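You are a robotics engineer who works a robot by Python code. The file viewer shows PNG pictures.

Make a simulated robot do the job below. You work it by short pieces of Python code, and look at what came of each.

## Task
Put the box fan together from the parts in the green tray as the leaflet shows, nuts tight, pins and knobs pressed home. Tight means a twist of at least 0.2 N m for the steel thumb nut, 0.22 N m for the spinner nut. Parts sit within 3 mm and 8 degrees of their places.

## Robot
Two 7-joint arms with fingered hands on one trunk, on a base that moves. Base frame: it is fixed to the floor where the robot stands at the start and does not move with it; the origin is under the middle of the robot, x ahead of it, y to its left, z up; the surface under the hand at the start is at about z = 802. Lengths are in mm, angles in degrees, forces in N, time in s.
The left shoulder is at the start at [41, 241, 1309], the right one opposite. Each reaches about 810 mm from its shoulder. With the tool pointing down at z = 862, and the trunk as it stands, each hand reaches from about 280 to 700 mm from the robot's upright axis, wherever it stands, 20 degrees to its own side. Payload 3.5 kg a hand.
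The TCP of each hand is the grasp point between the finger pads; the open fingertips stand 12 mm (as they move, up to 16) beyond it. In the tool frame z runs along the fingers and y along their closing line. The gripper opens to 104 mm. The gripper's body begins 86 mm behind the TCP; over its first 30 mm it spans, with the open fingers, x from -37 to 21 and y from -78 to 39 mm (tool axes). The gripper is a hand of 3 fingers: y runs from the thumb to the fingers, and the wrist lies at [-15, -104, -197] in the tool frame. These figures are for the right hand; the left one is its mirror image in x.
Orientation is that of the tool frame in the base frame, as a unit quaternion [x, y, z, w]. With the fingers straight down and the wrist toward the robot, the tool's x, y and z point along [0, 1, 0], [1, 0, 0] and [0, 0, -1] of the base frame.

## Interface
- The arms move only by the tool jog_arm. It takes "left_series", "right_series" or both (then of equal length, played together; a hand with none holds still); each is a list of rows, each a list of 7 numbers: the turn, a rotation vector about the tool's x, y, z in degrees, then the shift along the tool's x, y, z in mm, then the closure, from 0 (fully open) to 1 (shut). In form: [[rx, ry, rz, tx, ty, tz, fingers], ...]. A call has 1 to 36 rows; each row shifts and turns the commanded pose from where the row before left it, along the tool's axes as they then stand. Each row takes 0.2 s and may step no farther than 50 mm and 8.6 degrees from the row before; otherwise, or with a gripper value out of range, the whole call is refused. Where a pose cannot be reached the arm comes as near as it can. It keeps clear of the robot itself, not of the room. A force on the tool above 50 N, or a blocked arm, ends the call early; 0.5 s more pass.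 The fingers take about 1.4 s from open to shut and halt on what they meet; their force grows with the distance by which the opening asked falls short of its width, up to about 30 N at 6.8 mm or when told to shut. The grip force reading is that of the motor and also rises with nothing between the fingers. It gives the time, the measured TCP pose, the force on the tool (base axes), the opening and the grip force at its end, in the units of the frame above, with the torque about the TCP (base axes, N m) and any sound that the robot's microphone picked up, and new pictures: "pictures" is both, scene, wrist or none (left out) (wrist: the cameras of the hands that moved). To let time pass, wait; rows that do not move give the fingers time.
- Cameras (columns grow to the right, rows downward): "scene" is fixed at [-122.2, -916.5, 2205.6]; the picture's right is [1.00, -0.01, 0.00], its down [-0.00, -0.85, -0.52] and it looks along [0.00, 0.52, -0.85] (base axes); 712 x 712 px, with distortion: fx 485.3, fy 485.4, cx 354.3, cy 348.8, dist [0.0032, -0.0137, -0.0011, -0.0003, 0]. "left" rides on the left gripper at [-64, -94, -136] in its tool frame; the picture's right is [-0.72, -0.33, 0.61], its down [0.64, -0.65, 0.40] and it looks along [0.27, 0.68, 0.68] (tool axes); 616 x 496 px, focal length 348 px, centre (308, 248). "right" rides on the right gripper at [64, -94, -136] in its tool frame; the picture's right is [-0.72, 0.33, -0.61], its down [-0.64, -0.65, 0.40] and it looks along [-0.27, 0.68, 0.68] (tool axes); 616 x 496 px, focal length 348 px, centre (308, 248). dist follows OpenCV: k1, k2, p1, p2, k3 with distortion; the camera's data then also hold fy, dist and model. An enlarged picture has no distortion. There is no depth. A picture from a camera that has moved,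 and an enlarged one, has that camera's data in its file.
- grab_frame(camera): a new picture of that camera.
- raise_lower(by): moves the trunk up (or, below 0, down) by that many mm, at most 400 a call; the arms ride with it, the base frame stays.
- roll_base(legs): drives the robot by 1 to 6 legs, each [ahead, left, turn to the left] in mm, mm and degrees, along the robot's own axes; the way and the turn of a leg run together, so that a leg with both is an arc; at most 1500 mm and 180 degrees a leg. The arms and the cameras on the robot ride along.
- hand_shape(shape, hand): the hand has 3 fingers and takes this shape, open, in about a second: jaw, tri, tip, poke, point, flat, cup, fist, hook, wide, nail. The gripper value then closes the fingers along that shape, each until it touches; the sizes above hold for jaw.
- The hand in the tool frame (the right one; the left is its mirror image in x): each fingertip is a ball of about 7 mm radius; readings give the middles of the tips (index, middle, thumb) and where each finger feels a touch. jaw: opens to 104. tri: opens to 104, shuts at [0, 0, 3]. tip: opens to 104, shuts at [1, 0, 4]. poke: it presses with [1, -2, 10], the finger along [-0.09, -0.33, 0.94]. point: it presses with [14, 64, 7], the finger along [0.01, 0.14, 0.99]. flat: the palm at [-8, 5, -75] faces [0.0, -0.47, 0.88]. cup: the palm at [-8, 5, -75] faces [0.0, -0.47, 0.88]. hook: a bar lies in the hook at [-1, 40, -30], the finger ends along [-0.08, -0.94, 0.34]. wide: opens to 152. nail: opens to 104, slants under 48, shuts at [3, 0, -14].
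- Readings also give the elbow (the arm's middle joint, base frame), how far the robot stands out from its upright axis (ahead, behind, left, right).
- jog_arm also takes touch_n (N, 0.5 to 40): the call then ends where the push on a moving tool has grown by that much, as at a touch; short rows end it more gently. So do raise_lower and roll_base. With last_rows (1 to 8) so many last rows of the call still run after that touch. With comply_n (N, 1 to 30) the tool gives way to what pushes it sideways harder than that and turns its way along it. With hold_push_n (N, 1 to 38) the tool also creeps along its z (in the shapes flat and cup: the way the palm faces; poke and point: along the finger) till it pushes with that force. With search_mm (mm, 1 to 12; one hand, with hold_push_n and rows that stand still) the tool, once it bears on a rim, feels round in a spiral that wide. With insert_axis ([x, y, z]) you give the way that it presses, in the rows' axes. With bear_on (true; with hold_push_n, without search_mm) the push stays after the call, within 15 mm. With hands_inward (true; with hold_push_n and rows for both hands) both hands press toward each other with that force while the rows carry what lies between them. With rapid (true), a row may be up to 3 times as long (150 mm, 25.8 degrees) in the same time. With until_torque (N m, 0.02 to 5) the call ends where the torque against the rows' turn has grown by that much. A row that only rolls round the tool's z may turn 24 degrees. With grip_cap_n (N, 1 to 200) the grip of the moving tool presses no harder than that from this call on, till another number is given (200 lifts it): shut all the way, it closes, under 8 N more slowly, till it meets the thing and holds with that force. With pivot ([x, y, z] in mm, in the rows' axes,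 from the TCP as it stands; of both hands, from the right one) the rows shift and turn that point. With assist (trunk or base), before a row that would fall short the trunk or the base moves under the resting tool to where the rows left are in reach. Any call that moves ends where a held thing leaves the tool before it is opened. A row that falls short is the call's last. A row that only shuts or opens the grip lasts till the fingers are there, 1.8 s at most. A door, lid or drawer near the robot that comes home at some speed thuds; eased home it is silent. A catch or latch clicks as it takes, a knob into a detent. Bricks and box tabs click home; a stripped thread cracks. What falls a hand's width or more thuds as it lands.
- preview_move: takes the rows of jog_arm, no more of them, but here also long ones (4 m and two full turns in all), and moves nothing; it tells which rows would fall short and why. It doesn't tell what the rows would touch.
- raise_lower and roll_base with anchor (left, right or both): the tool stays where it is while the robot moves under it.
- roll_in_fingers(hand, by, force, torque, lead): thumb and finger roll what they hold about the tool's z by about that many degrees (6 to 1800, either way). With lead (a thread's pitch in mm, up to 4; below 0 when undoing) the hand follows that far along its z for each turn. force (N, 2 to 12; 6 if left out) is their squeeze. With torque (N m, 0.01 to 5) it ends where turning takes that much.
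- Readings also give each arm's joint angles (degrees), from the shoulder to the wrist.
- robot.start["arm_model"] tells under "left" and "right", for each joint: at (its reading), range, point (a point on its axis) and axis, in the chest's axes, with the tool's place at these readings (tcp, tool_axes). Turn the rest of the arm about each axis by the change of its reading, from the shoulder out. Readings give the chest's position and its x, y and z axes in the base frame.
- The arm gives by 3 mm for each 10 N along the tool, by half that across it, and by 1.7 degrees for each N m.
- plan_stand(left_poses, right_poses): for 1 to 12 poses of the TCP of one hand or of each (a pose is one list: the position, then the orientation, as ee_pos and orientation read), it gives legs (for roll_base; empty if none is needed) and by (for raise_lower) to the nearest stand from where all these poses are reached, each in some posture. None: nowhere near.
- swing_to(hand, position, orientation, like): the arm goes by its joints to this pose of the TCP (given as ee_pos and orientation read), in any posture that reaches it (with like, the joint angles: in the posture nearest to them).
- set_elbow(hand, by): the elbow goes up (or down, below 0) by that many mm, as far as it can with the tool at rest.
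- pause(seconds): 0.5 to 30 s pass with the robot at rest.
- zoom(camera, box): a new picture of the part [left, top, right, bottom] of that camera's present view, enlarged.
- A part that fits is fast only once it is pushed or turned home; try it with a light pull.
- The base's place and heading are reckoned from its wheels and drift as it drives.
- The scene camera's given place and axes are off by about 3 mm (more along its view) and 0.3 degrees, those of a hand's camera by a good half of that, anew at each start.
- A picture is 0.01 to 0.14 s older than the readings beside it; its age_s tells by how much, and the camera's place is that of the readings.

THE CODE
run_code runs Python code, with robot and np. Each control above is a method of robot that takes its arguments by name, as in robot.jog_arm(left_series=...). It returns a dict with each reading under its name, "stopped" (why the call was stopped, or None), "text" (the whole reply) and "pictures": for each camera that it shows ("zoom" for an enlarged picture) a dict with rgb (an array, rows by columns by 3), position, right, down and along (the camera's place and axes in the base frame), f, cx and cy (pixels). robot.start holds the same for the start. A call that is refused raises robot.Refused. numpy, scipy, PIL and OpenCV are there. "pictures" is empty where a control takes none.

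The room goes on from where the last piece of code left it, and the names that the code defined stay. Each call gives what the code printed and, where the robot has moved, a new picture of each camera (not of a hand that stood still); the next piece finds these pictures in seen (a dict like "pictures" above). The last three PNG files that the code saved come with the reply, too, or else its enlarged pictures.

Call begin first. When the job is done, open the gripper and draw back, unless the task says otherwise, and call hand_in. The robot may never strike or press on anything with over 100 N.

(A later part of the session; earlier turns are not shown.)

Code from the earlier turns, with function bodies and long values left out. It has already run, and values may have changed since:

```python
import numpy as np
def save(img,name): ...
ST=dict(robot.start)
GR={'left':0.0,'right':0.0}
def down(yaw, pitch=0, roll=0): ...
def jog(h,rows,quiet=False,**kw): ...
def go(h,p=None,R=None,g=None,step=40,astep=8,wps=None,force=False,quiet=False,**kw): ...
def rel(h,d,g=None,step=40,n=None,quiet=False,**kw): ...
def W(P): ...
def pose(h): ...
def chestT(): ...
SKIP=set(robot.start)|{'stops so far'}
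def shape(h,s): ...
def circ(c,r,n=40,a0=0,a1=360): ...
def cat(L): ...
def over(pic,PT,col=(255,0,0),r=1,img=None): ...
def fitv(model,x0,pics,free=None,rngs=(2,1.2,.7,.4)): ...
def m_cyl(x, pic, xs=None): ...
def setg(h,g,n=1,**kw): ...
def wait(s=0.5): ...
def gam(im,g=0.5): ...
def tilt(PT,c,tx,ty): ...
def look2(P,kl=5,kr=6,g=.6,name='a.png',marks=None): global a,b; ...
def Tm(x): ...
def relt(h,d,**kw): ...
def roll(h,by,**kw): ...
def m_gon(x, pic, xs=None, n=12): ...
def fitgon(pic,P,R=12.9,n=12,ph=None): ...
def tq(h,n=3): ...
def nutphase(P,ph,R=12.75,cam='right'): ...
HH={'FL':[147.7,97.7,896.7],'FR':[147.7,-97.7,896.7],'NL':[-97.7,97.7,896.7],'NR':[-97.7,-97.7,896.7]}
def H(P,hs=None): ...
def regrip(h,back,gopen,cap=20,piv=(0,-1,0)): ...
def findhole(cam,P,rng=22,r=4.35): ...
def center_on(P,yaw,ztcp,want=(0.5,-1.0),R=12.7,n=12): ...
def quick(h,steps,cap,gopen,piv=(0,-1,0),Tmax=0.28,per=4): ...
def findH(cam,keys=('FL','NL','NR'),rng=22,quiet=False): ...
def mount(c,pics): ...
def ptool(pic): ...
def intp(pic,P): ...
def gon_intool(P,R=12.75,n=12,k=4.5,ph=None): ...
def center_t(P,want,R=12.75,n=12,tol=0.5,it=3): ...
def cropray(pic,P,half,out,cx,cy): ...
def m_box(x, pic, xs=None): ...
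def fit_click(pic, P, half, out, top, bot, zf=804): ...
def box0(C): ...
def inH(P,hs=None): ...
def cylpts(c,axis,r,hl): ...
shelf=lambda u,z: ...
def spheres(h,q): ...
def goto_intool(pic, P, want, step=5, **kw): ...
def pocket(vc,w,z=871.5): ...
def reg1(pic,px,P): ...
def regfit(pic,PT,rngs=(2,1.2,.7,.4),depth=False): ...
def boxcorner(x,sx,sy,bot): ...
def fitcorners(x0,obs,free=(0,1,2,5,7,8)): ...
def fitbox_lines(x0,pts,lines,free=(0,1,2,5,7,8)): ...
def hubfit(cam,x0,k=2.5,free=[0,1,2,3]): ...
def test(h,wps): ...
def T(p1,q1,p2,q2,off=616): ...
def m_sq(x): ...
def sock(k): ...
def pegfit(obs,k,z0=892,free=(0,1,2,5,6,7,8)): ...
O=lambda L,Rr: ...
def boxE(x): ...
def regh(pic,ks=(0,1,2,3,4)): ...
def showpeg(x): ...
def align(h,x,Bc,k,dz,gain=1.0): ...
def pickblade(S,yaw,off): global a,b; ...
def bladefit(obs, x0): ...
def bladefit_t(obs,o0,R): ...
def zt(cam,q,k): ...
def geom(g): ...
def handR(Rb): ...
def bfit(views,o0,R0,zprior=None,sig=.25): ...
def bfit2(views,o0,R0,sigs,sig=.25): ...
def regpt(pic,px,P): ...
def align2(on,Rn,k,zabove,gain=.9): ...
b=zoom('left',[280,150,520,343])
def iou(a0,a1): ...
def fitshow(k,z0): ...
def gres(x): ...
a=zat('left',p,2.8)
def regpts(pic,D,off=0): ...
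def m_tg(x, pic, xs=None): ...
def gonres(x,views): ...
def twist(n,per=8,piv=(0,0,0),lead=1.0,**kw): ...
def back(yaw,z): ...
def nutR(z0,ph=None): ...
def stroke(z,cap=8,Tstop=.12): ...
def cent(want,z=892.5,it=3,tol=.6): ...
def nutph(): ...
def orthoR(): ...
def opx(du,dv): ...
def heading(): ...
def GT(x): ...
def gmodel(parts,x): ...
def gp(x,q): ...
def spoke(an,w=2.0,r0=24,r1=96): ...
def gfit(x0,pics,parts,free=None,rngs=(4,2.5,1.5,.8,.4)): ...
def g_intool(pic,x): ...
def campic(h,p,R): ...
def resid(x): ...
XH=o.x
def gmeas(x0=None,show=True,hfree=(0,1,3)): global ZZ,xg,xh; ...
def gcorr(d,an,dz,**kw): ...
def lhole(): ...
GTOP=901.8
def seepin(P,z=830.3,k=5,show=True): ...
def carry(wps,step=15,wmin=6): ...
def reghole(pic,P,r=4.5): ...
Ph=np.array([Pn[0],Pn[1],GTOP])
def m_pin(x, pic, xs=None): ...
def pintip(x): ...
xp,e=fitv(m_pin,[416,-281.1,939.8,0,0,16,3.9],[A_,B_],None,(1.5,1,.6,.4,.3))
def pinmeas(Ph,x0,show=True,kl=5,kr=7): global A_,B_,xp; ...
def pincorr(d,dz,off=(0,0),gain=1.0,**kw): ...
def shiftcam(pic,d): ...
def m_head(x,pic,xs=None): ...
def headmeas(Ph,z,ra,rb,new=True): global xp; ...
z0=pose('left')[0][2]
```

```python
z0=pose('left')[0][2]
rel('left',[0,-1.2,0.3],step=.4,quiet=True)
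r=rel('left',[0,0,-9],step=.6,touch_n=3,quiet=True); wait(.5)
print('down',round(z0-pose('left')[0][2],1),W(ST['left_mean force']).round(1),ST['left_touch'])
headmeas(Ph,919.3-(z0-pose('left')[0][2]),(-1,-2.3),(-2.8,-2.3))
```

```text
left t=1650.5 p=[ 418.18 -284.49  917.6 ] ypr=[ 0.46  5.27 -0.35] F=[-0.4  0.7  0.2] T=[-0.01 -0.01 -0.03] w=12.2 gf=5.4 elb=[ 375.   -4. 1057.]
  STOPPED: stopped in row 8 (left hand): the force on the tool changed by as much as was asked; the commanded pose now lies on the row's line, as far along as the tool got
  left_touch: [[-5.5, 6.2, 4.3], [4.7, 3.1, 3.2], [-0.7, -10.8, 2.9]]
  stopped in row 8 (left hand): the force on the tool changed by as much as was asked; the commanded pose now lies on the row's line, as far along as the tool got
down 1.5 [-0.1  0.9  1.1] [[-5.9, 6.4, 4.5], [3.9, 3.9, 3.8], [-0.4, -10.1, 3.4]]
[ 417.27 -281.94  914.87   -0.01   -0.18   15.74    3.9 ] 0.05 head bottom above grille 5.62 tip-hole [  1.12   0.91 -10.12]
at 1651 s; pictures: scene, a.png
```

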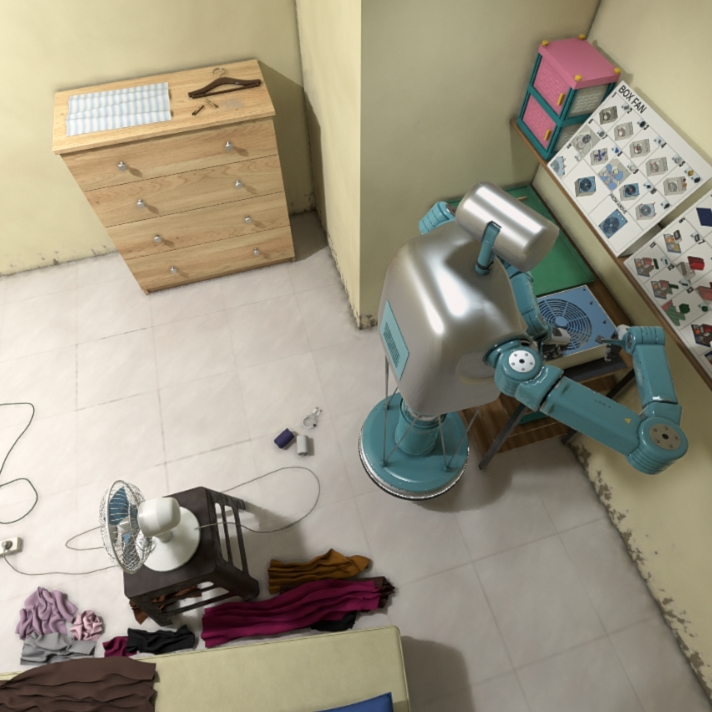

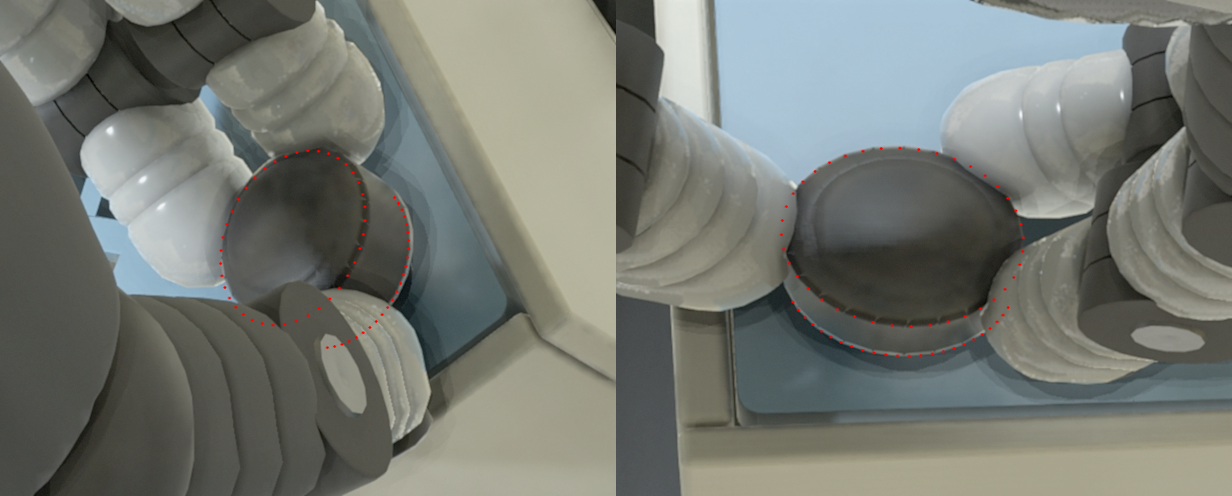

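```python
setg('left',0.72); 
r=rel('left',[0,0,18],step=3,touch_n=3,quiet=True); rel('left',[0,0,18],step=9,quiet=True)
shape('left','poke')
RK=down(0,17)
PK=np.array([-1,-2,10.])
def tcp_for(P,R): return np.array(P)-R.apply(PK)
go('left',tcp_for([Ph[0]+1,Ph[1]-1,932],RK),RK,step=8); wait(.6)
print(ST['left_fingertips'])
headmeas(Ph,915,(-1,-2.3),(-2.8,-2.3))
```

```text
w 29.2 gf 0.0 tips [[-8.2, 22.0, 3.9], [8.0, 21.8, 4.2], [0.1, -21.9, 3.0]] {'left_mean force': [-0.17, 0.4, 0.49], 'right_mean force': [-0.06, 0.04, 0.12]}
left t=1656.5 p=[ 419.   -283.47  952.8 ] ypr=[ 0.31  5.5  -0.46] F=[ 0.4 -0.7  0.8] T=[ 0.01 -0.02 -0.02] w=0.0 gf=0.2 elb=[ 403.  -11. 1109.]
[[-1.6, 6.9, 4.7], [8.5, -3.7, -42.0], [-10.8, 1.1, -38.5]]
PREVIEW: left hand would fall short: row 1, 2 (row 1: the arm would meet the robot's body; short by 5.0 mm and 6.0 degrees; the last pose is in reach with the trunk moved by 100.0 mm; with assist the robot looks for a place from which the rows are in reach)
left fingertips at the last pose, as now bent (base frame): [[486.0, -158.0, 940.0], [460.0, -154.0, 982.0], [470.0, -171.0, 981.0]]
Traceback (most recent call last):
  File "code305", line 7, in <module>
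    go('left',tcp_for([Ph[0]+1,Ph[1]-1,932],RK),RK,step=8); wait(.6)
    ~~^^^^^^^^^^^^^^^^^^^^^^^^^^^^^^^^^^^^^^^^^^^^^^^^^^^^
  File "code6", line 56, in go
    if not force and not check(h,rows): raise RuntimeError('not in reach')
                                        ^^^^^^^^^^^^^^^^^^^^^^^^^^^^^^^^^^
RuntimeError: not in reach
at 1656 s; pictures: scene, left
```

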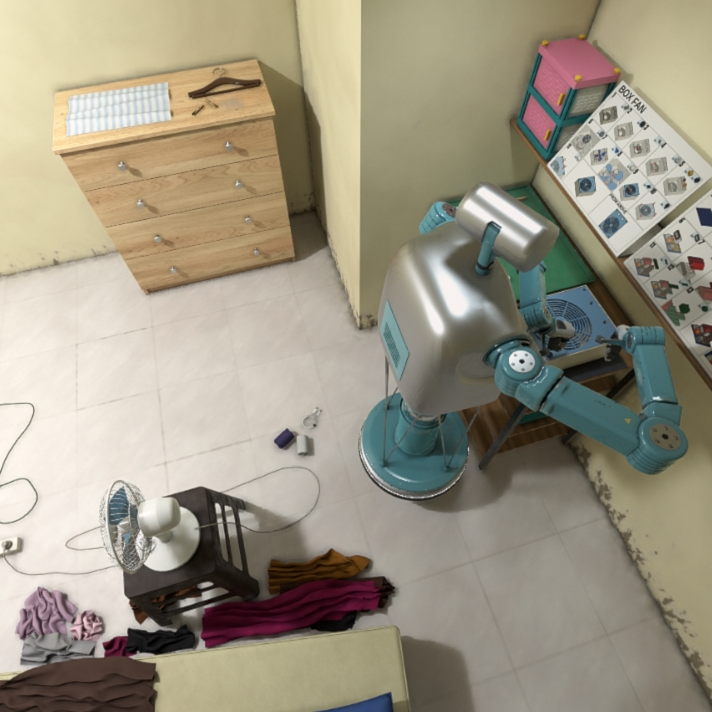

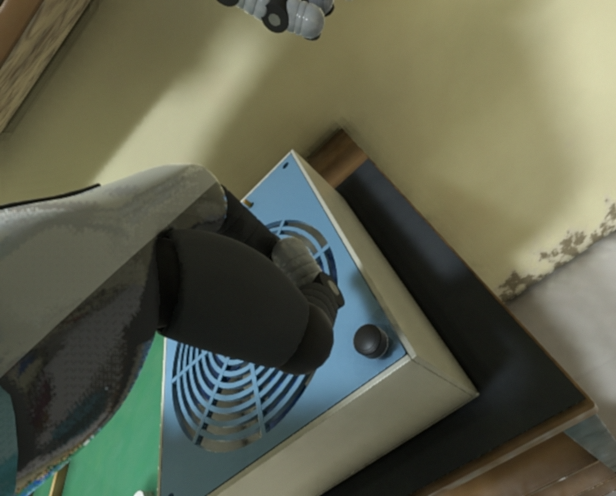

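```python
setg('left',1.0,grip_cap_n=200); wait(.5); print(ST['left_fingertips'])
for yw,pt in ((0,5),(-45,15),(-60,17),(-30,10)):
    R=down(yw,pt); test('left',[([Ph[0],Ph[1],950],R),([Ph[0],Ph[1],915],R)])
```

```text
w 0.0 gf 0.0 tips [[-1.2, -0.3, 2.9], [8.4, -3.6, -45.6], [-7.5, -3.4, -40.9]] {'left_mean force': [0.07, -0.21, 0.14], 'right_mean force': [0.22, 0.3, -0.13]}
[[-1.5, 1.2, 2.9], [8.8, -4.4, -47.3], [-6.4, -2.6, -41.3]]
[ 416. -283.  915.] [0. 5. 0.] (131, 'flange', 'housing', 1) 0.1 [  68.   -2.  -98.  113.   22. -111.  107.] left hand would fall short: row 2 (row 2: the arm would meet the robot's body; short by 35.0 mm and 0.0 degrees; the last pose is in reach with the tr
[ 416. -283.  915.] [-45.  15.   0.] (109, 'flange', 'housing', 6) 0.0 [  76.   17. -109.  126.    8.  -69.   83.] left hand would fall short: row 1, 2, 3 (row 1: the arm would meet the robot's body; short by 2.0 mm and 22.0 degrees; another posture of the arm reac
[ 416. -283.  915.] [-60.  17.   0.] (100, 'flange', 'housing', 8) 0.0 [  78.   23. -110.  124.    9.  -49.   73.] left hand would fall short: row 1, 2, 3, 4 (row 1: the arm would meet the robot's body; short by 1.0 mm and 20.0 degrees; another posture of the arm r
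[ 416. -283.  915.] [-30.  10.   0.] (121, 'flange', 'housing', 4) 0.0 [  74.   10. -105.  123.   14.  -86.   90.] left hand would fall short: row 1, 2, 3 (row 1: the arm would meet the robot's body; short by 2.0 mm and 15.0 degrees; another posture of the arm reac
at 1657 s; pictures: scene
```

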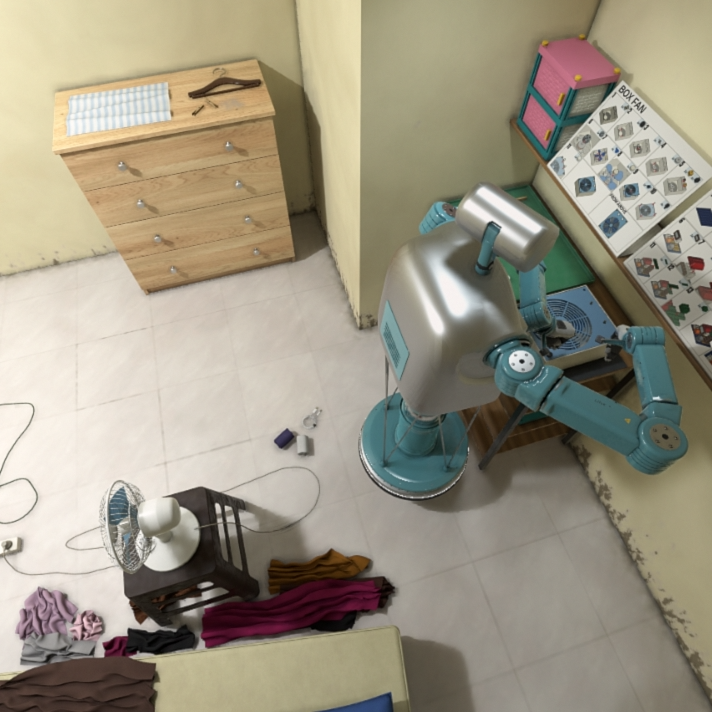

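```python
print(ST['trunk travel left (down, up)'],chestT()[0],ST['left_joint angles'])
for yw,pt in ((-45,12),(-70,15),(-90,15),(0,0)):
    R=down(yw,pt); test('left',[([480,-270,960],down(0,3)),([480,-270,960],R),([Ph[0],Ph[1],950],R),([Ph[0],Ph[1],915],R)])
```

```text
[-336.0, 418.0] [ 110.79 -205.71 1241.2 ] [69.9, -2.5, -93.5, 116.0, 24.3, -115.4, 105.7]
[ 416. -283.  915.] [-45.  12.  -0.] (113, 'flange', 'housing', 10) 0.0 [  71.   18. -102.  125.   13.  -71.   74.] every row is in reach
left fingertips at the last pose, as now bent (base frame): [[477.0, -161.0, 913.0], [469.0, -144.0, 961.0], [464.0, -158.0, 955
[ 416. -283.  915.] [-70.  15.   0.] (103, 'flange', 'housing', 13) 0.1 [  74.   26. -101.  121.   26.  -40.   48.] every row is in reach
left fingertips at the last pose, as now bent (base frame): [[476.0, -161.0, 913.0], [475.0, -140.0, 960.0], [464.0, -151.0, 955
[ 416. -283.  915.] [-90.  15.   0.] (80, 'wrist', 'shelf', 12) 0.2 [  90.   23. -115.  111.   62.  -15.   14.] every row is in reach
left fingertips at the last pose, as now bent (base frame): [[476.0, -161.0, 913.0], [481.0, -140.0, 960.0], [468.0, -147.0, 955
[ 416. -283.  915.] [ 0. -0.  0.] (125, 'knuck', 'shelf', 2) 0.0 [  67.   -1.  -95.  112.   26. -109.  105.] every row is in reach
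left fingertips at the last pose, as now bent (base frame): [[479.0, -160.0, 913.0], [471.0, -151.0, 963.0], [476.0, -165.0, 957
at 1657 s; pictures: scene
```

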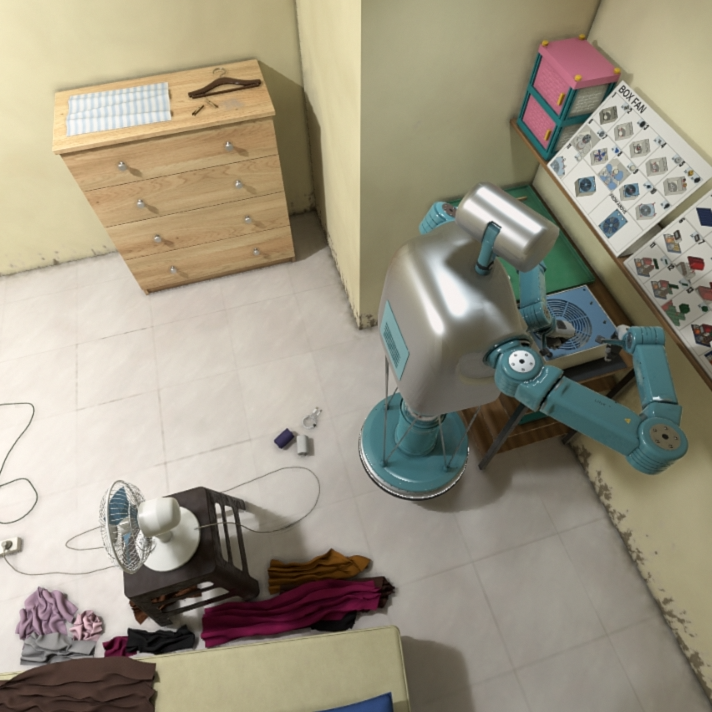

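```python
RK=down(-55,15); PK=np.array([-1.4,0.5,3.])
go('left',wps=[([470,-270,960],down(0,3)),([470,-270,960],RK),(tcp_for([Ph[0]+0.5,Ph[1]-0.5,945],RK),RK),(tcp_for([Ph[0]+0.5,Ph[1]-0.5,930],RK),RK)],step=20)
wait(.6); print(ST['left_fingertips'])
p,R=pose('left'); tipc=p+R.apply(ST['left_fingertips'][0]); print('tip',tipc)
look2(Ph+[0,-1,18],4,6)
for pic in (a,b):
    x,e=fitv(m_cyl,[Ph[0]-1,Ph[1]-2,915,9.03,7.45],[pic],[0,1],(3,2,1.2,.7,.4)); print(x.round(2),e)
```

```text
left t=1660.7 p=[ 415.26 -282.71  934.3 ] ypr=[-55.08  15.12  -0.07] F=[-0.   0.9 -0.1] T=[0.02 0.01 0.03] w=0.0 gf=0.0 elb=[ 400.  124. 1121.]
[[-1.5, 1.2, 2.9], [8.8, -4.4, -47.3], [-6.4, -2.6, -41.3]]
tip [ 415.03 -285.11  931.91]
[ 419.09 -286.14  915.      9.03    7.45] 0.08291822053578982
[ 414.42 -284.41  915.      9.03    7.45] 0.043387364656551575
at 1661 s; pictures: scene, left, a.png
```

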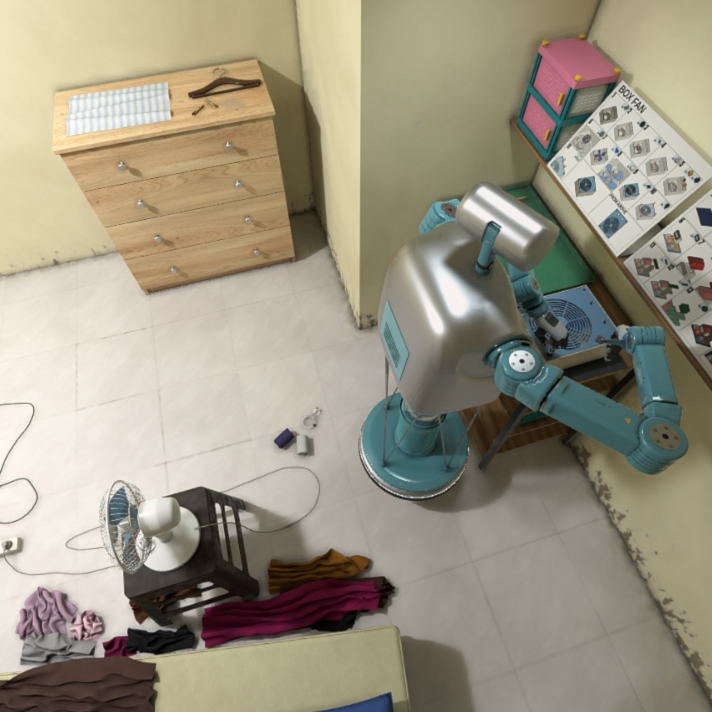

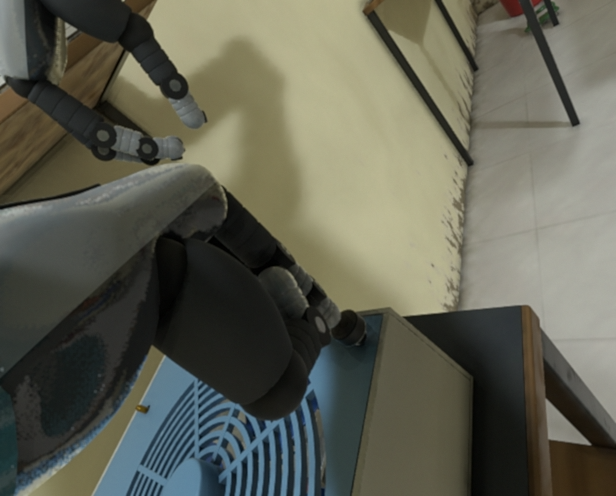

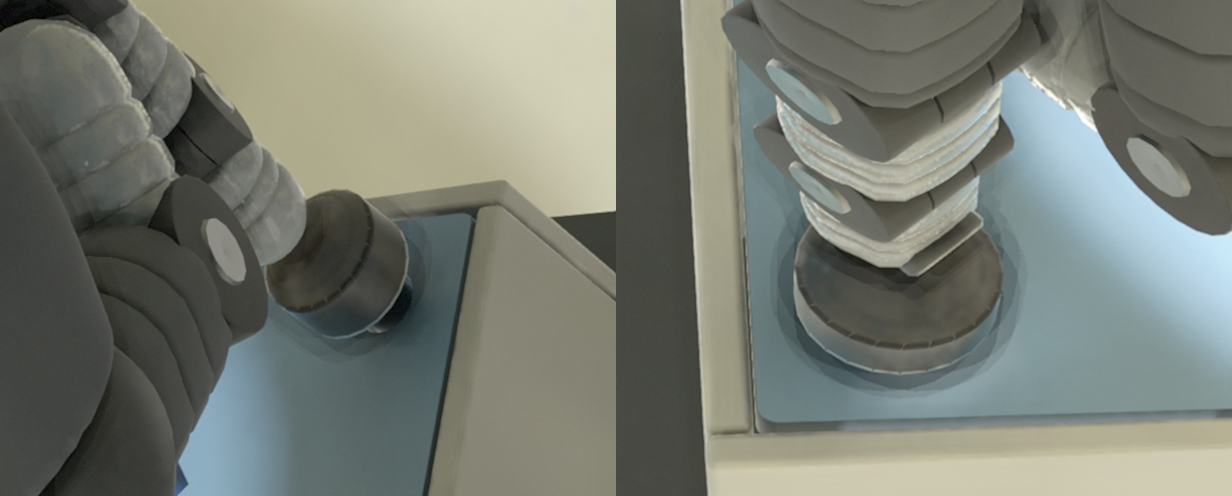

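```python
def press(zmin,fmax=25,step=1.0,n=30):
    log=[]
    for i in range(n):
        r=jog('left',[[0,0,0,*pose('left')[1].inv().apply([0,0,-step]),GR['left']],[0,0,0,0,0,0,GR['left']],[0,0,0,0,0,0,GR['left']]],quiet=True)
        p,R=pose('left'); F=W(ST['left_mean force']); tip=p+R.apply(ST['left_fingertips'][0])
        print(f"z {p[2]:.1f} tip {tip.round(1)} F {F.round(1)}",{k:v for k,v in r.items() if k not in SKIP and 'joints allow' not in k and 'mean force' not in k})
        if r['stopped'] or F[2]>fmax or p[2]<zmin or np.hypot(*F[:2])>6: break
rel('left',[1.3,0,-3],step=1.5,quiet=True)
r=rel('left',[0,0,-12],step=1,touch_n=2)
press(915,25)
look2(Ph+[0,-1,10],4,6)
```

```text
left t=1663.8 p=[ 416.29 -280.93  926.6 ] ypr=[-55.09  15.01  -0.02] F=[ 0.4  0.1 -0.1] T=[ 0.01 -0.    0.01] w=0.0 gf=0.1 elb=[ 399.  126. 1122.]
  STOPPED: stopped in row 5 (left hand): the force on the tool changed by as much as was asked; the commanded pose now lies on the row's line, as far along as the tool got
  left_touch: [[-3.0, 2.6, 10.8], None, None]
  stopped in row 5 (left hand): the force on the tool changed by as much as was asked; the commanded pose now lies on the row's line, as far along as the tool got
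z 926.5 tip [ 416.1 -283.5  924. ] F [0.1 0.4 2.3] {'left_touch': [[-4.0, 4.0, 10.8], None, None]}
z 926.1 tip [ 416.1 -282.3  923.3] F [-0.   0.2  4.4] {'left_touch': [[-4.9, 2.8, 11.4], None, None]}
z 925.6 tip [ 413.4 -283.6  922.2] F [ 0.6 -0.7  5.3] {'left_touch': [[-5.1, 1.8, 9.5], None, None]}
z 925.2 tip [ 415.  -285.5  922.5] F [ 0.3 -0.2  6. ] {'left_touch': [[-4.4, 2.4, 9.6], None, None]}
z 926.3 tip [ 415.5 -285.   923.9] F [-0.2  0.4  7.8] {'left_touch': [[-3.2, 4.6, 9.8], None, None]}
z 926.1 tip [ 416.5 -285.8  923.1] F [-0.8  1.3  8. ] {'left_touch': [[-4.3, 4.4, 9.6], None, None]}
z 925.9 tip [ 416.5 -286.8  923. ] F [-1.3  2.1  8.6] {'left_touch': [[-3.2, 5.2, 9.7], None, None]}
z 925.6 tip [ 417.4 -286.9  922.8] F [-1.2  2.6 12.2] {'left_touch': [[-3.1, 6.0, 10.4], None, None]}
z 924.7 tip [ 416.6 -288.2  921.9] F [-1.   2.5 13.9] {'left_touch': [[-4.3, 5.2, 10.7], None, None]}
z 924.6 tip [ 416.4 -288.3  921.8] F [-0.4  2.7 15.6] {'left_touch': [[-2.6, 4.7, 10.4], None, None]}
z 924.5 tip [ 416.2 -288.1  921.7] F [-0.5  2.  17.3] {'left_touch': [[-3.6, 5.9, 10.3], None, None]}
z 924.4 tip [ 416.2 -288.1  921.6] F [-0.5  2.3 17.3] {'left_touch': [[-3.6, 6.1, 10.6], None, None]}
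z 924.4 tip [ 416.9 -286.8  921.7] F [-0.3  2.5 19. ] {'left_touch': [[-2.6, 5.9, 9.8], None, None]}
z 924.2 tip [ 417.4 -286.2  920.8] F [ 0.1  2.7 21.3] {'left_touch': [[-3.3, 5.6, 10.3], None, None]}
z 924.1 tip [ 417.4 -286.3  920.7] F [-0.5  2.4 23.3] {'left_touch': [[-2.7, 4.5, 10.2], None, None]}
z 923.5 tip [ 418.2 -287.5  920.1] F [-0.2  2.7 24.7] {'left_touch': [[-2.9, 4.7, 10.2], None, None]}
z 923.3 tip [ 418.2 -287.6  919.9] F [-0.5  2.7 26.6] {'left_touch': [[-3.3, 5.2, 10.0], None, None]}
at 1677 s; pictures: scene, left, a.png
```

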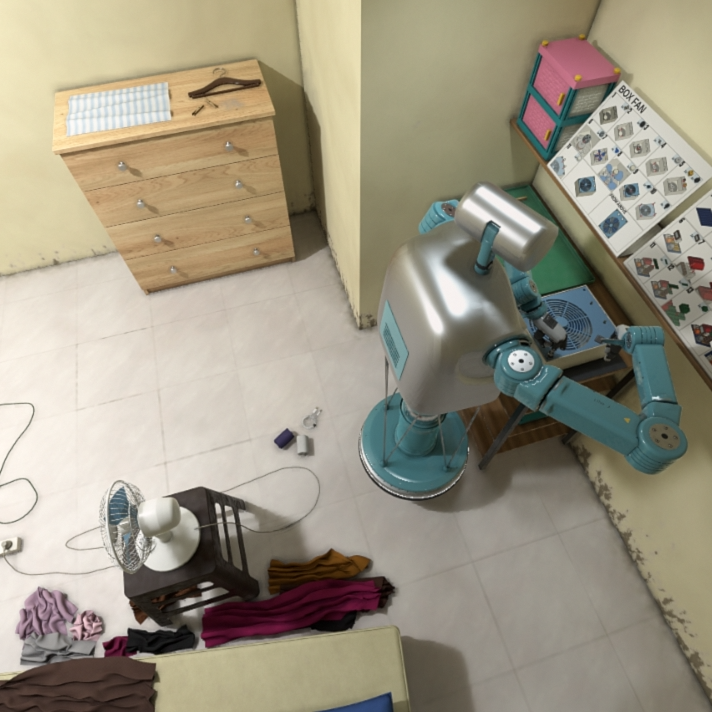

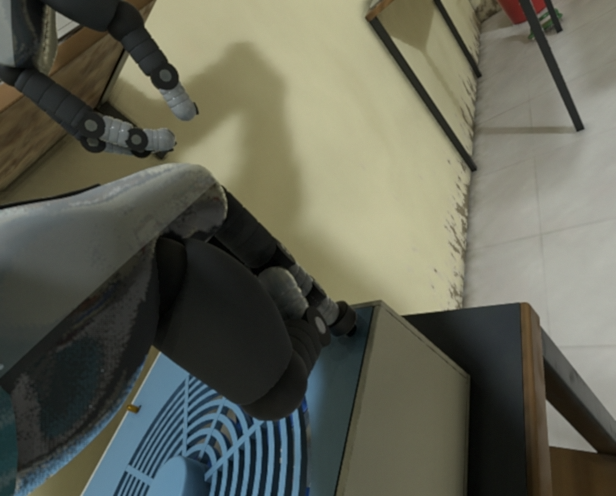

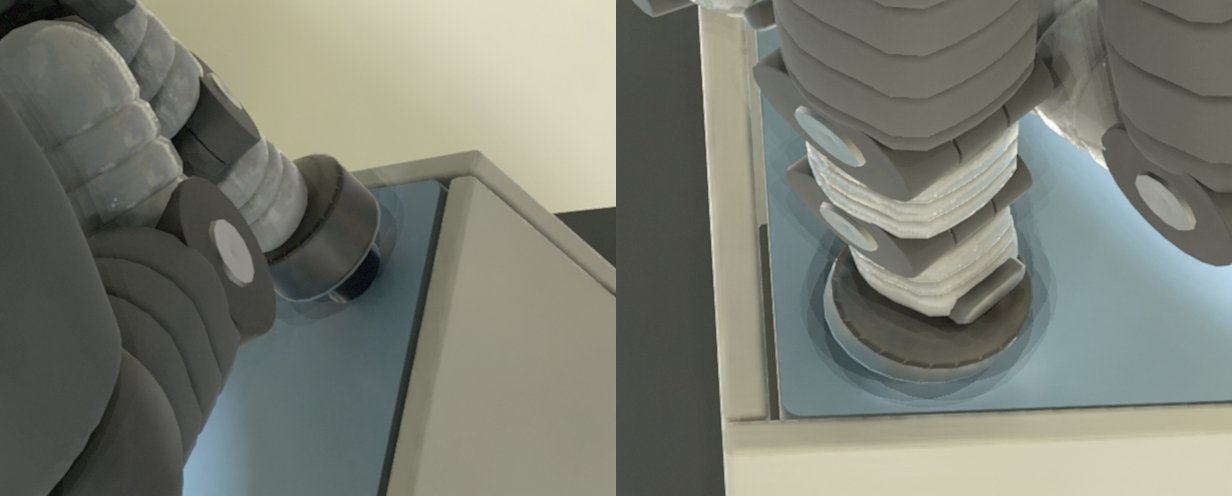

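```python
r=rel('left',[0,0,30],step=3); wait(.6)
look2(Ph+[0,-1,10],5,7)
for pic in (a,b):
    x,e=fitv(m_head,[Ph[0],Ph[1]-2,915,0,0,15.74,3.9],[pic],[0,1,3,4],(3,2,1.2,.7,.4)); print(x.round(2),e)
d,an=gmeas([XH[0],XH[1],XH[2]+6,XH[3],0,0],show=False)
look2(Ph+[0,-1,10],5,7)
```

```text
left t=1679.3 p=[ 416.87 -282.55  939.2 ] ypr=[-55.07  15.07  -0.17] F=[ 0.2 -0.1  0.1] T=[-0.01  0.02  0.02] w=0.0 gf=0.0 elb=[ 397.  125. 1123.]
[ 417.4  -284.69  915.      1.51    1.7    15.74    3.9 ] 0.05329845570494665
[ 416.11 -286.12  915.      2.27    2.13   15.74    3.9 ] 0.051824174141494955
grille [ 511.26 -188.66  904.51    0.95   -0.11    0.31] housing [ 511.84 -186.57  895.47    0.89   -0.01   -0.07]
rel pos [-0.6  -2.08  9.04] rel rot xyz [-0.1   0.38  0.06]
SL [-0.65 -1.93  8.05]  SR [-0.56 -1.93  8.19]  NR [-0.49 -2.18  9.86]  NL [-0.71 -2.18  9.52]
at 1680 s; pictures: scene, left, a.png
```

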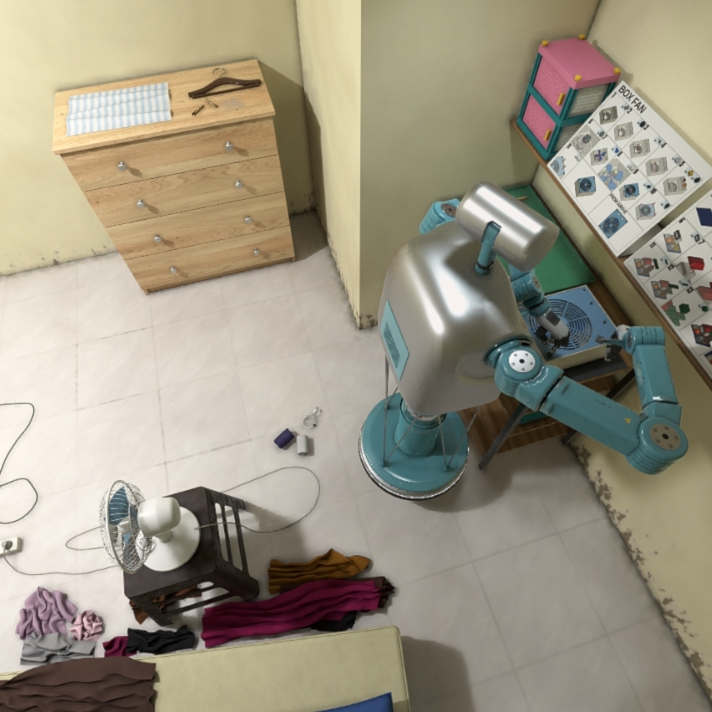

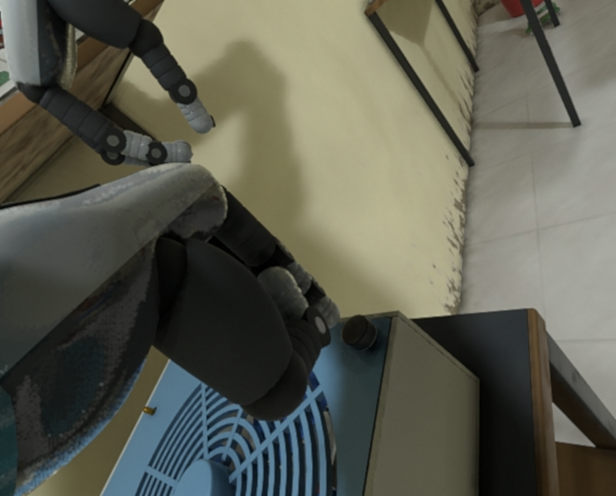

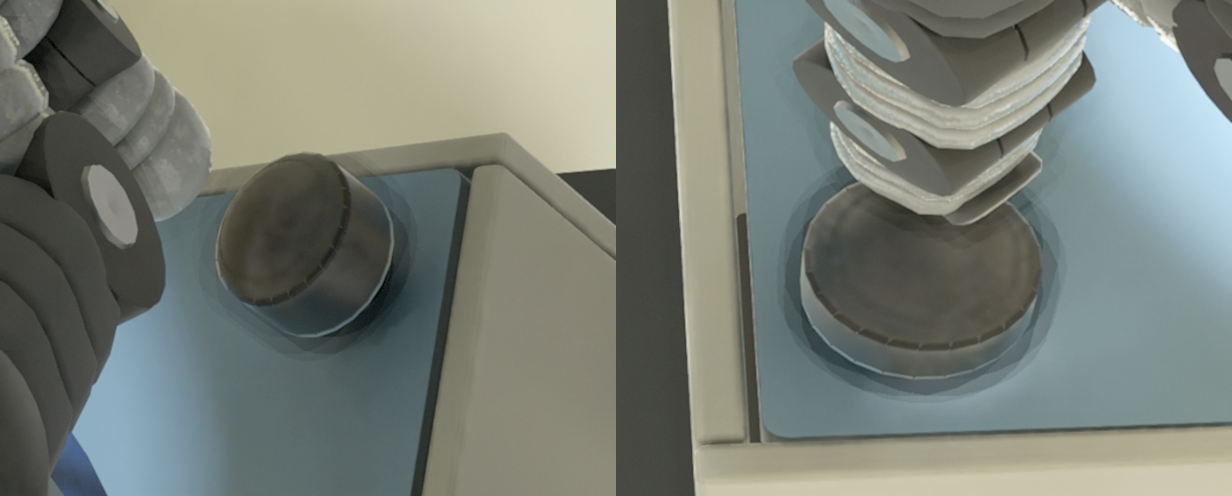

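```python
def contact():
    p,R=pose('left'); t=ST['left_touch'][0]
    return None if t is None else p+R.apply(t)
def step3(d):
    r=jog('left',[[0,0,0,*pose('left')[1].inv().apply(d),GR['left']]]+[[0,0,0,0,0,0,GR['left']]]*2,quiet=True); return r
def press2(C,fmax=28,dz=1.2,n=30,zmin=915,k=0.35):
    lat=np.zeros(2)
    for i in range(n):
        r=step3([lat[0],lat[1],-dz])
        p,R=pose('left'); F=W(ST['left_mean force']); c=contact() if 'left_touch' in r else None
        ex={k_:v for k_,v in r.items() if k_ not in SKIP and 'joints allow' not in k_ and 'mean force' not in k_ and k_!='left_touch'}
        print(f"p {p.round(1)} F {F.round(1)} c-C {None if c is None else (c-[C[0],C[1],0]).round(1)} tip {ST['left_fingertips'][0]}",ex if ex else '')
        lat=np.clip(k*F[:2],-1,1)
        if r['stopped'] or F[2]>fmax or p[2]<zmin or np.hypot(*F[:2])>6: break
CP=np.array([416.3,-284.9])
RK=down(-55,6); PK=np.array([-1.5,1.5,3.])
go('left',tcp_for([CP[0]-0.8,CP[1]+1.5,929],RK),RK,step=4)
r=rel('left',[0,0,-12],step=1,touch_n=2); print(contact())
press2(CP,fmax=16)
look2(Ph+[0,-1,10],4,6)
```

```text
left t=1680.7 p=[ 415.39 -280.46  932.9 ] ypr=[-55.14   5.94   0.22] F=[-0.4 -0.4 -0.6] T=[ 0.   -0.02  0.  ] w=0.0 gf=0.0 elb=[ 412.  103. 1146.]
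left t=1683.0 p=[ 415.66 -280.23  927.4 ] ypr=[-55.14   6.05   0.17] F=[0.1 1.1 0.9] T=[ 0.02  0.01 -0.01] w=0.0 gf=0.0 elb=[ 413.  102. 1146.]
  STOPPED: stopped in row 9 (left hand): the force on the tool changed by as much as was asked; the commanded pose now lies on the row's line, as far along as the tool got
  left_touch: [[-5.3, 3.6, 11.3], None, None]
  stopped in row 9 (left hand): the force on the tool changed by as much as was asked; the commanded pose now lies on the row's line, as far along as the tool got
[ 414.07 -287.15  916.53]
p [ 416.4 -280.6  925.3] F [-0.3 -0.   3.8] c-C [ -1.   -1.6 914.7] tip [-1.8, -1.6, 3.0] 
p [ 414.4 -281.2  925.8] F [-0.8 -0.4  3.1] c-C [ -3.6  -2.  915.6] tip [-2.0, -0.2, 2.1] 
p [ 414.8 -280.2  925.6] F [ 0.8 -0.1  6.2] c-C [ -3.7  -0.8 915.5] tip [-2.0, -0.2, 2.1] 
p [ 414.5 -281.   926.1] F [-0.7  0.9  8.2] c-C [ -3.3  -2.7 917.1] tip [-1.3, -1.4, 3.8] 
p [ 414.6 -281.2  925. ] F [-1.1  1.2 10.3] c-C [ -2.6  -3.8 915.5] tip [-2.3, -0.1, 3.2] 
p [ 414.2 -279.9  923.7] F [-1.9  2.  13.7] c-C [ -0.1  -5.9 912.5] tip [-0.9, 5.4, 3.9] 
p [ 414.2 -279.7  922.9] F [ 0.3 -0.8  9.7] c-C [ -0.7  -3.6 912.3] tip [-2.5, 2.6, 3.6] {'heard': 'snap'}
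p [ 414.7 -281.6  921.1] F [ 1.1 -2.2  8.9] c-C [ -1.8  -4.2 911.7] tip [-1.9, 0.1, 2.3] 
p [ 414.8 -282.1  921.5] F [ 0.8 -0.9 11.5] c-C [ -2.6  -5.3 911.3] tip [-1.3, 1.1, 2.9] 
p [ 417.4 -283.   922.3] F [ 0.8 -1.2 13.5] c-C [  0.1  -4.9 911.5] tip [-1.9, 0.1, 3.3] 
p [ 417.8 -283.4  922.2] F [ 1.8 -0.3 14.6] c-C [ -0.   -5.6 911.5] tip [-1.9, 0.1, 3.3] 
p [ 418.2 -283.4  921.1] F [ 1.4  0.6 19. ] c-C [  0.3  -5.2 911.7] tip [-2.6, -0.3, 3.2]
at 1694 s; pictures: scene, left, a.png
```

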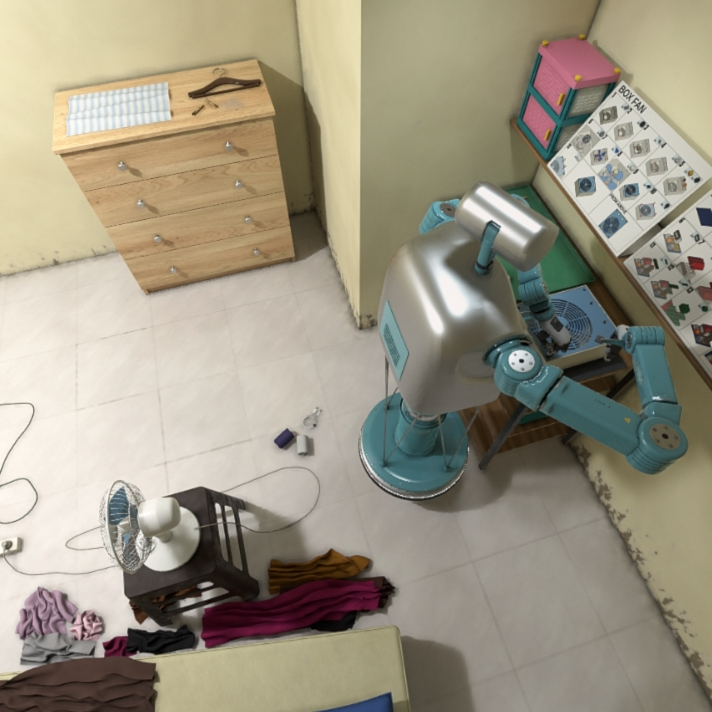

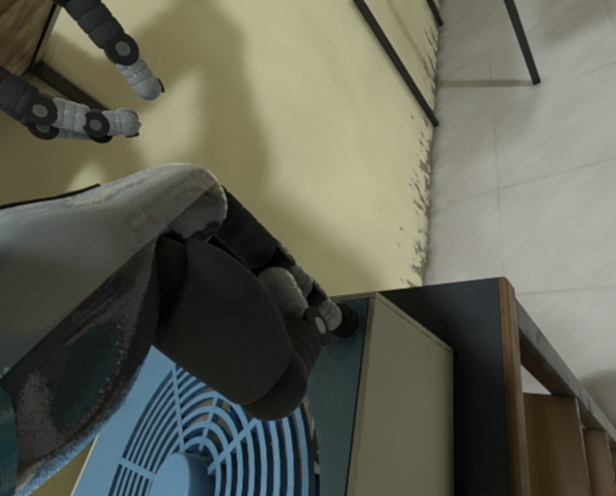

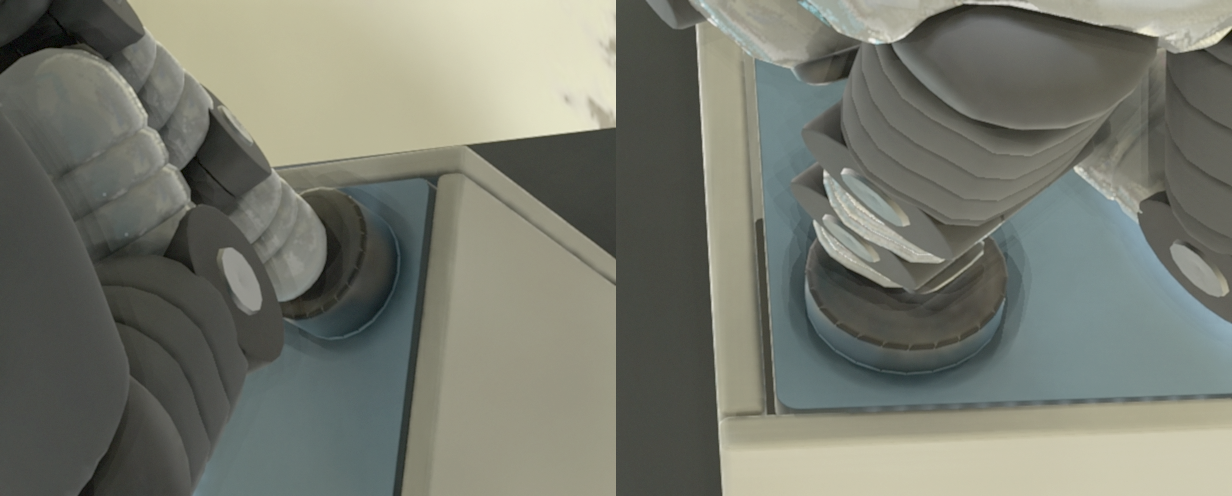

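```python
r=rel('left',[0,0,14],step=3,quiet=True); r=rel('left',[0,10,20],step=6); wait(.6)
look2(Ph+[0,-1,6],5,7)
for pic in (a,b):
    x,e=fitv(m_head,[Ph[0],Ph[1]-2,909.3,0,0,15.74,3.9],[pic],[0,1,3,4],(3,2,1.2,.7,.4)); print(x.round(2),e)
```

```text
left t=1696.5 p=[ 417.44 -272.21  945.6 ] ypr=[-55.14   5.94   0.22] F=[ 0.5  0.5 -0.5] T=[0.   0.01 0.01] w=0.0 gf=0.0 elb=[ 414.  112. 1155.]
[ 418.15 -284.65  909.3     0.19   -2.06   15.74    3.9 ] 0.059798501832752995
[ 415.   -285.45  909.3    21.4    -3.96   15.74    3.9 ] 0.09544563552239288
at 1697 s; pictures: scene, left, a.png
```

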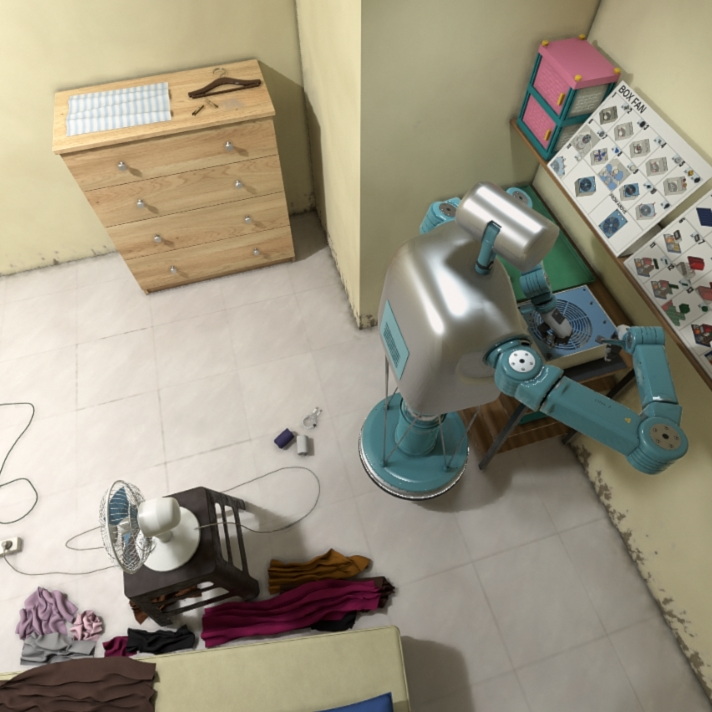

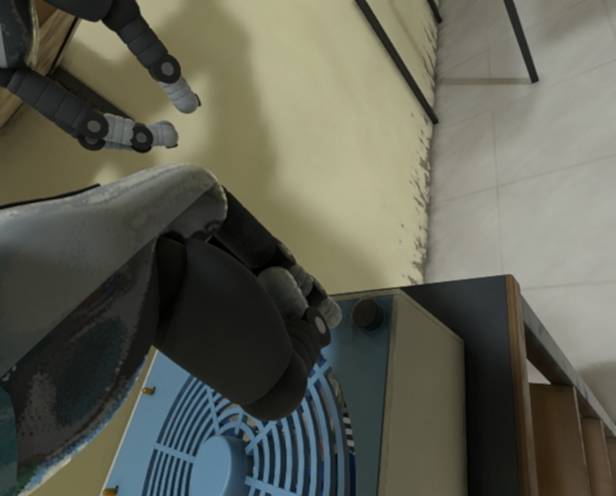

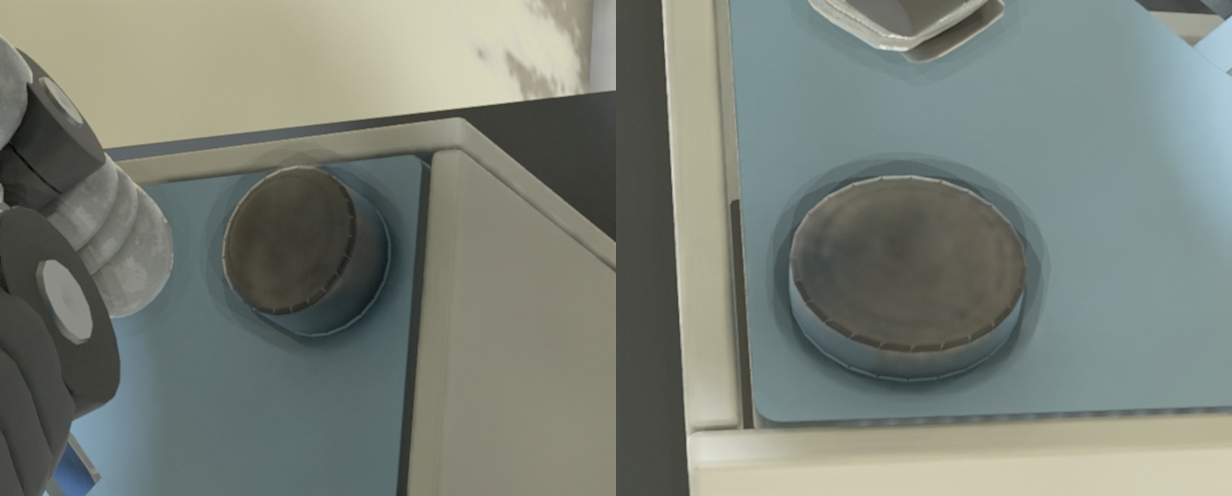

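```python
go('left',wps=[([480,-200,965],down(-40,3)),([520,-60,965],down(0,3))],step=25)
P=H(HH['NL'])
for yw,pt in ((0,3),(-30,3),(-60,3),(-90,3),(40,3)):
    R=down(yw,pt); test('left',[([490,-80,950],R),([P[0],P[1],945],R),([P[0],P[1],915],R)])
for k in ('FL','FR'):
  P=H(HH[k])
  for yw,pt in ((0,3),(10,6),(20,6),(10,10)):
    R=down(yw,pt); test('left',[([560,P[1],945],R),([P[0],P[1],938],R),([P[0],P[1],915],R)])
```

```text
left t=1699.6 p=[520.57 -58.76 965.1 ] ypr=[ 0.1   3.   -0.18] F=[-0.4  0.   0.2] T=[0.01 0.02 0.01] w=0.0 gf=0.0 elb=[ 354.  234. 1180.]
[413. -87. 915.] [0. 3. 0.] (126, 'knuck', 'shelf', 0) 22.2 [  70.   38. -102.  141.   18. -101.  103.] left hand would fall short: row 2 (row 2: joint 4 at its end (1 is at the shoulder); short by 18.0 mm and 0.0 degrees; another posture of the arm reac
[413. -87. 915.] [-30.   3.   0.] (101, 'knuck', 'shelf', 0) 26.0 [  81.   52. -111.  140.   21.  -63.   77.] left hand would fall short: row 3 (row 3: joint 4 at its end (1 is at the shoulder); short by 20.0 mm and 0.0 degrees; another posture of the arm reac
[413. -87. 915.] [-60.   3.   0.] (97, 'knuck', 'shelf', 0) 0.3 [  80.   60. -105.  136.   42.  -40.   33.] every row is in reach
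left fingertips at the last pose, as now bent (base frame): [[418.0, 27.0, 912.0], [421.0, 40.0, 961.0], [412.0, 28.0, 955.0]]
[413. -87. 915.] [-90.   3.   0.] (70, 'wrist', 'shelf', 10) 0.2 [  87.   57. -109.  124.   91.  -35.  -31.] every row is in reach
left fingertips at the last pose, as now bent (base frame): [[417.0, 28.0, 912.0], [427.0, 38.0, 961.0], [413.0, 32.0, 956.0]]
[413. -87. 915.] [40.  3. -0.] (100, 'knuck', 'shelf', 0) 0.2 [  90.   17. -116.  132.   53. -112.  160.] every row is in reach
left fingertips at the last pose, as now bent (base frame): [[422.0, 28.0, 912.0], [409.0, 29.0, 961.0], [422.0, 21.0, 955.0]]
[659. -84. 915.] [0. 3. 0.] (17, 'flange', 'shelf', 3) 0.2 [ 79.  31. -92.  92.  36. -65.  75.] every row is in reach
left fingertips at the last pose, as now bent (base frame): [[656.0, 97.0, 911.0], [646.0, 107.0, 961.0], [652.0, 93.0, 955.0]]
[659. -84. 915.] [10.  6.  0.] (27, 'flange', 'shelf', 3) 0.2 [ 78.  29. -92.  93.  30. -74.  87.] every row is in reach
left fingertips at the last pose, as now bent (base frame): [[656.0, 97.0, 911.0], [643.0, 104.0, 961.0], [651.0, 91.0, 955.0]]
[659. -84. 915.] [20.  6. -0.] (26, 'flange', 'shelf', 4) 0.2 [ 77.  25. -91.  90.  30. -82.  94.] every row is in reach
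left fingertips at the last pose, as now bent (base frame): [[657.0, 97.0, 911.0], [642.0, 102.0, 961.0], [652.0, 91.0, 955.0]]
[659. -84. 915.] [10. 10. -0.] (35, 'body', 'shelf', 3) 0.1 [ 77.  29. -93.  95.  24. -75.  90.] every row is in reach
left fingertips at the last pose, as now bent (base frame): [[657.0, 97.0, 911.0], [640.0, 102.0, 960.0], [648.0, 90.0, 954.0]]
[ 662. -279.  915.] [0. 3. 0.] (15, 'flange', 'shelf', 7) 0.1 [ 79.  -4. -91.  62.  35. -70.  78.] every row is in reach
left fingertips at the last pose, as now bent (base frame): [[712.0, -90.0, 911.0], [703.0, -80.0, 961.0], [708.0, -95.0, 955.0]
[ 662. -279.  915.] [10.  6.  0.] (25, 'flange', 'shelf', 7) 0.1 [ 78.  -8. -92.  60.  30. -77.  88.] every row is in reach
left fingertips at the last pose, as now bent (base frame): [[713.0, -90.0, 911.0], [699.0, -83.0, 961.0], [707.0, -96.0, 955.0]
[ 662. -279.  915.] [20.  6. -0.] (24, 'flange', 'shelf', 7) 0.3 [ 77. -13. -91.  51.  30. -81.  93.] left hand would fall short: row 3, 4 (row 3: the arm would meet the other arm; short by 23.0 mm and 0.0 degrees; the last pose is in reach with the tr
[ 662. -279.  915.] [10. 10. -0.] (35, 'body', 'shelf', 7) 0.1 [ 77.  -7. -93.  62.  26. -78.  91.] every row is in reach
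left fingertips at the last pose, as now bent (base frame): [[713.0, -90.0, 911.0], [696.0, -84.0, 960.0], [705.0, -97.0, 954.0]
at 1700 s; pictures: scene, left
```

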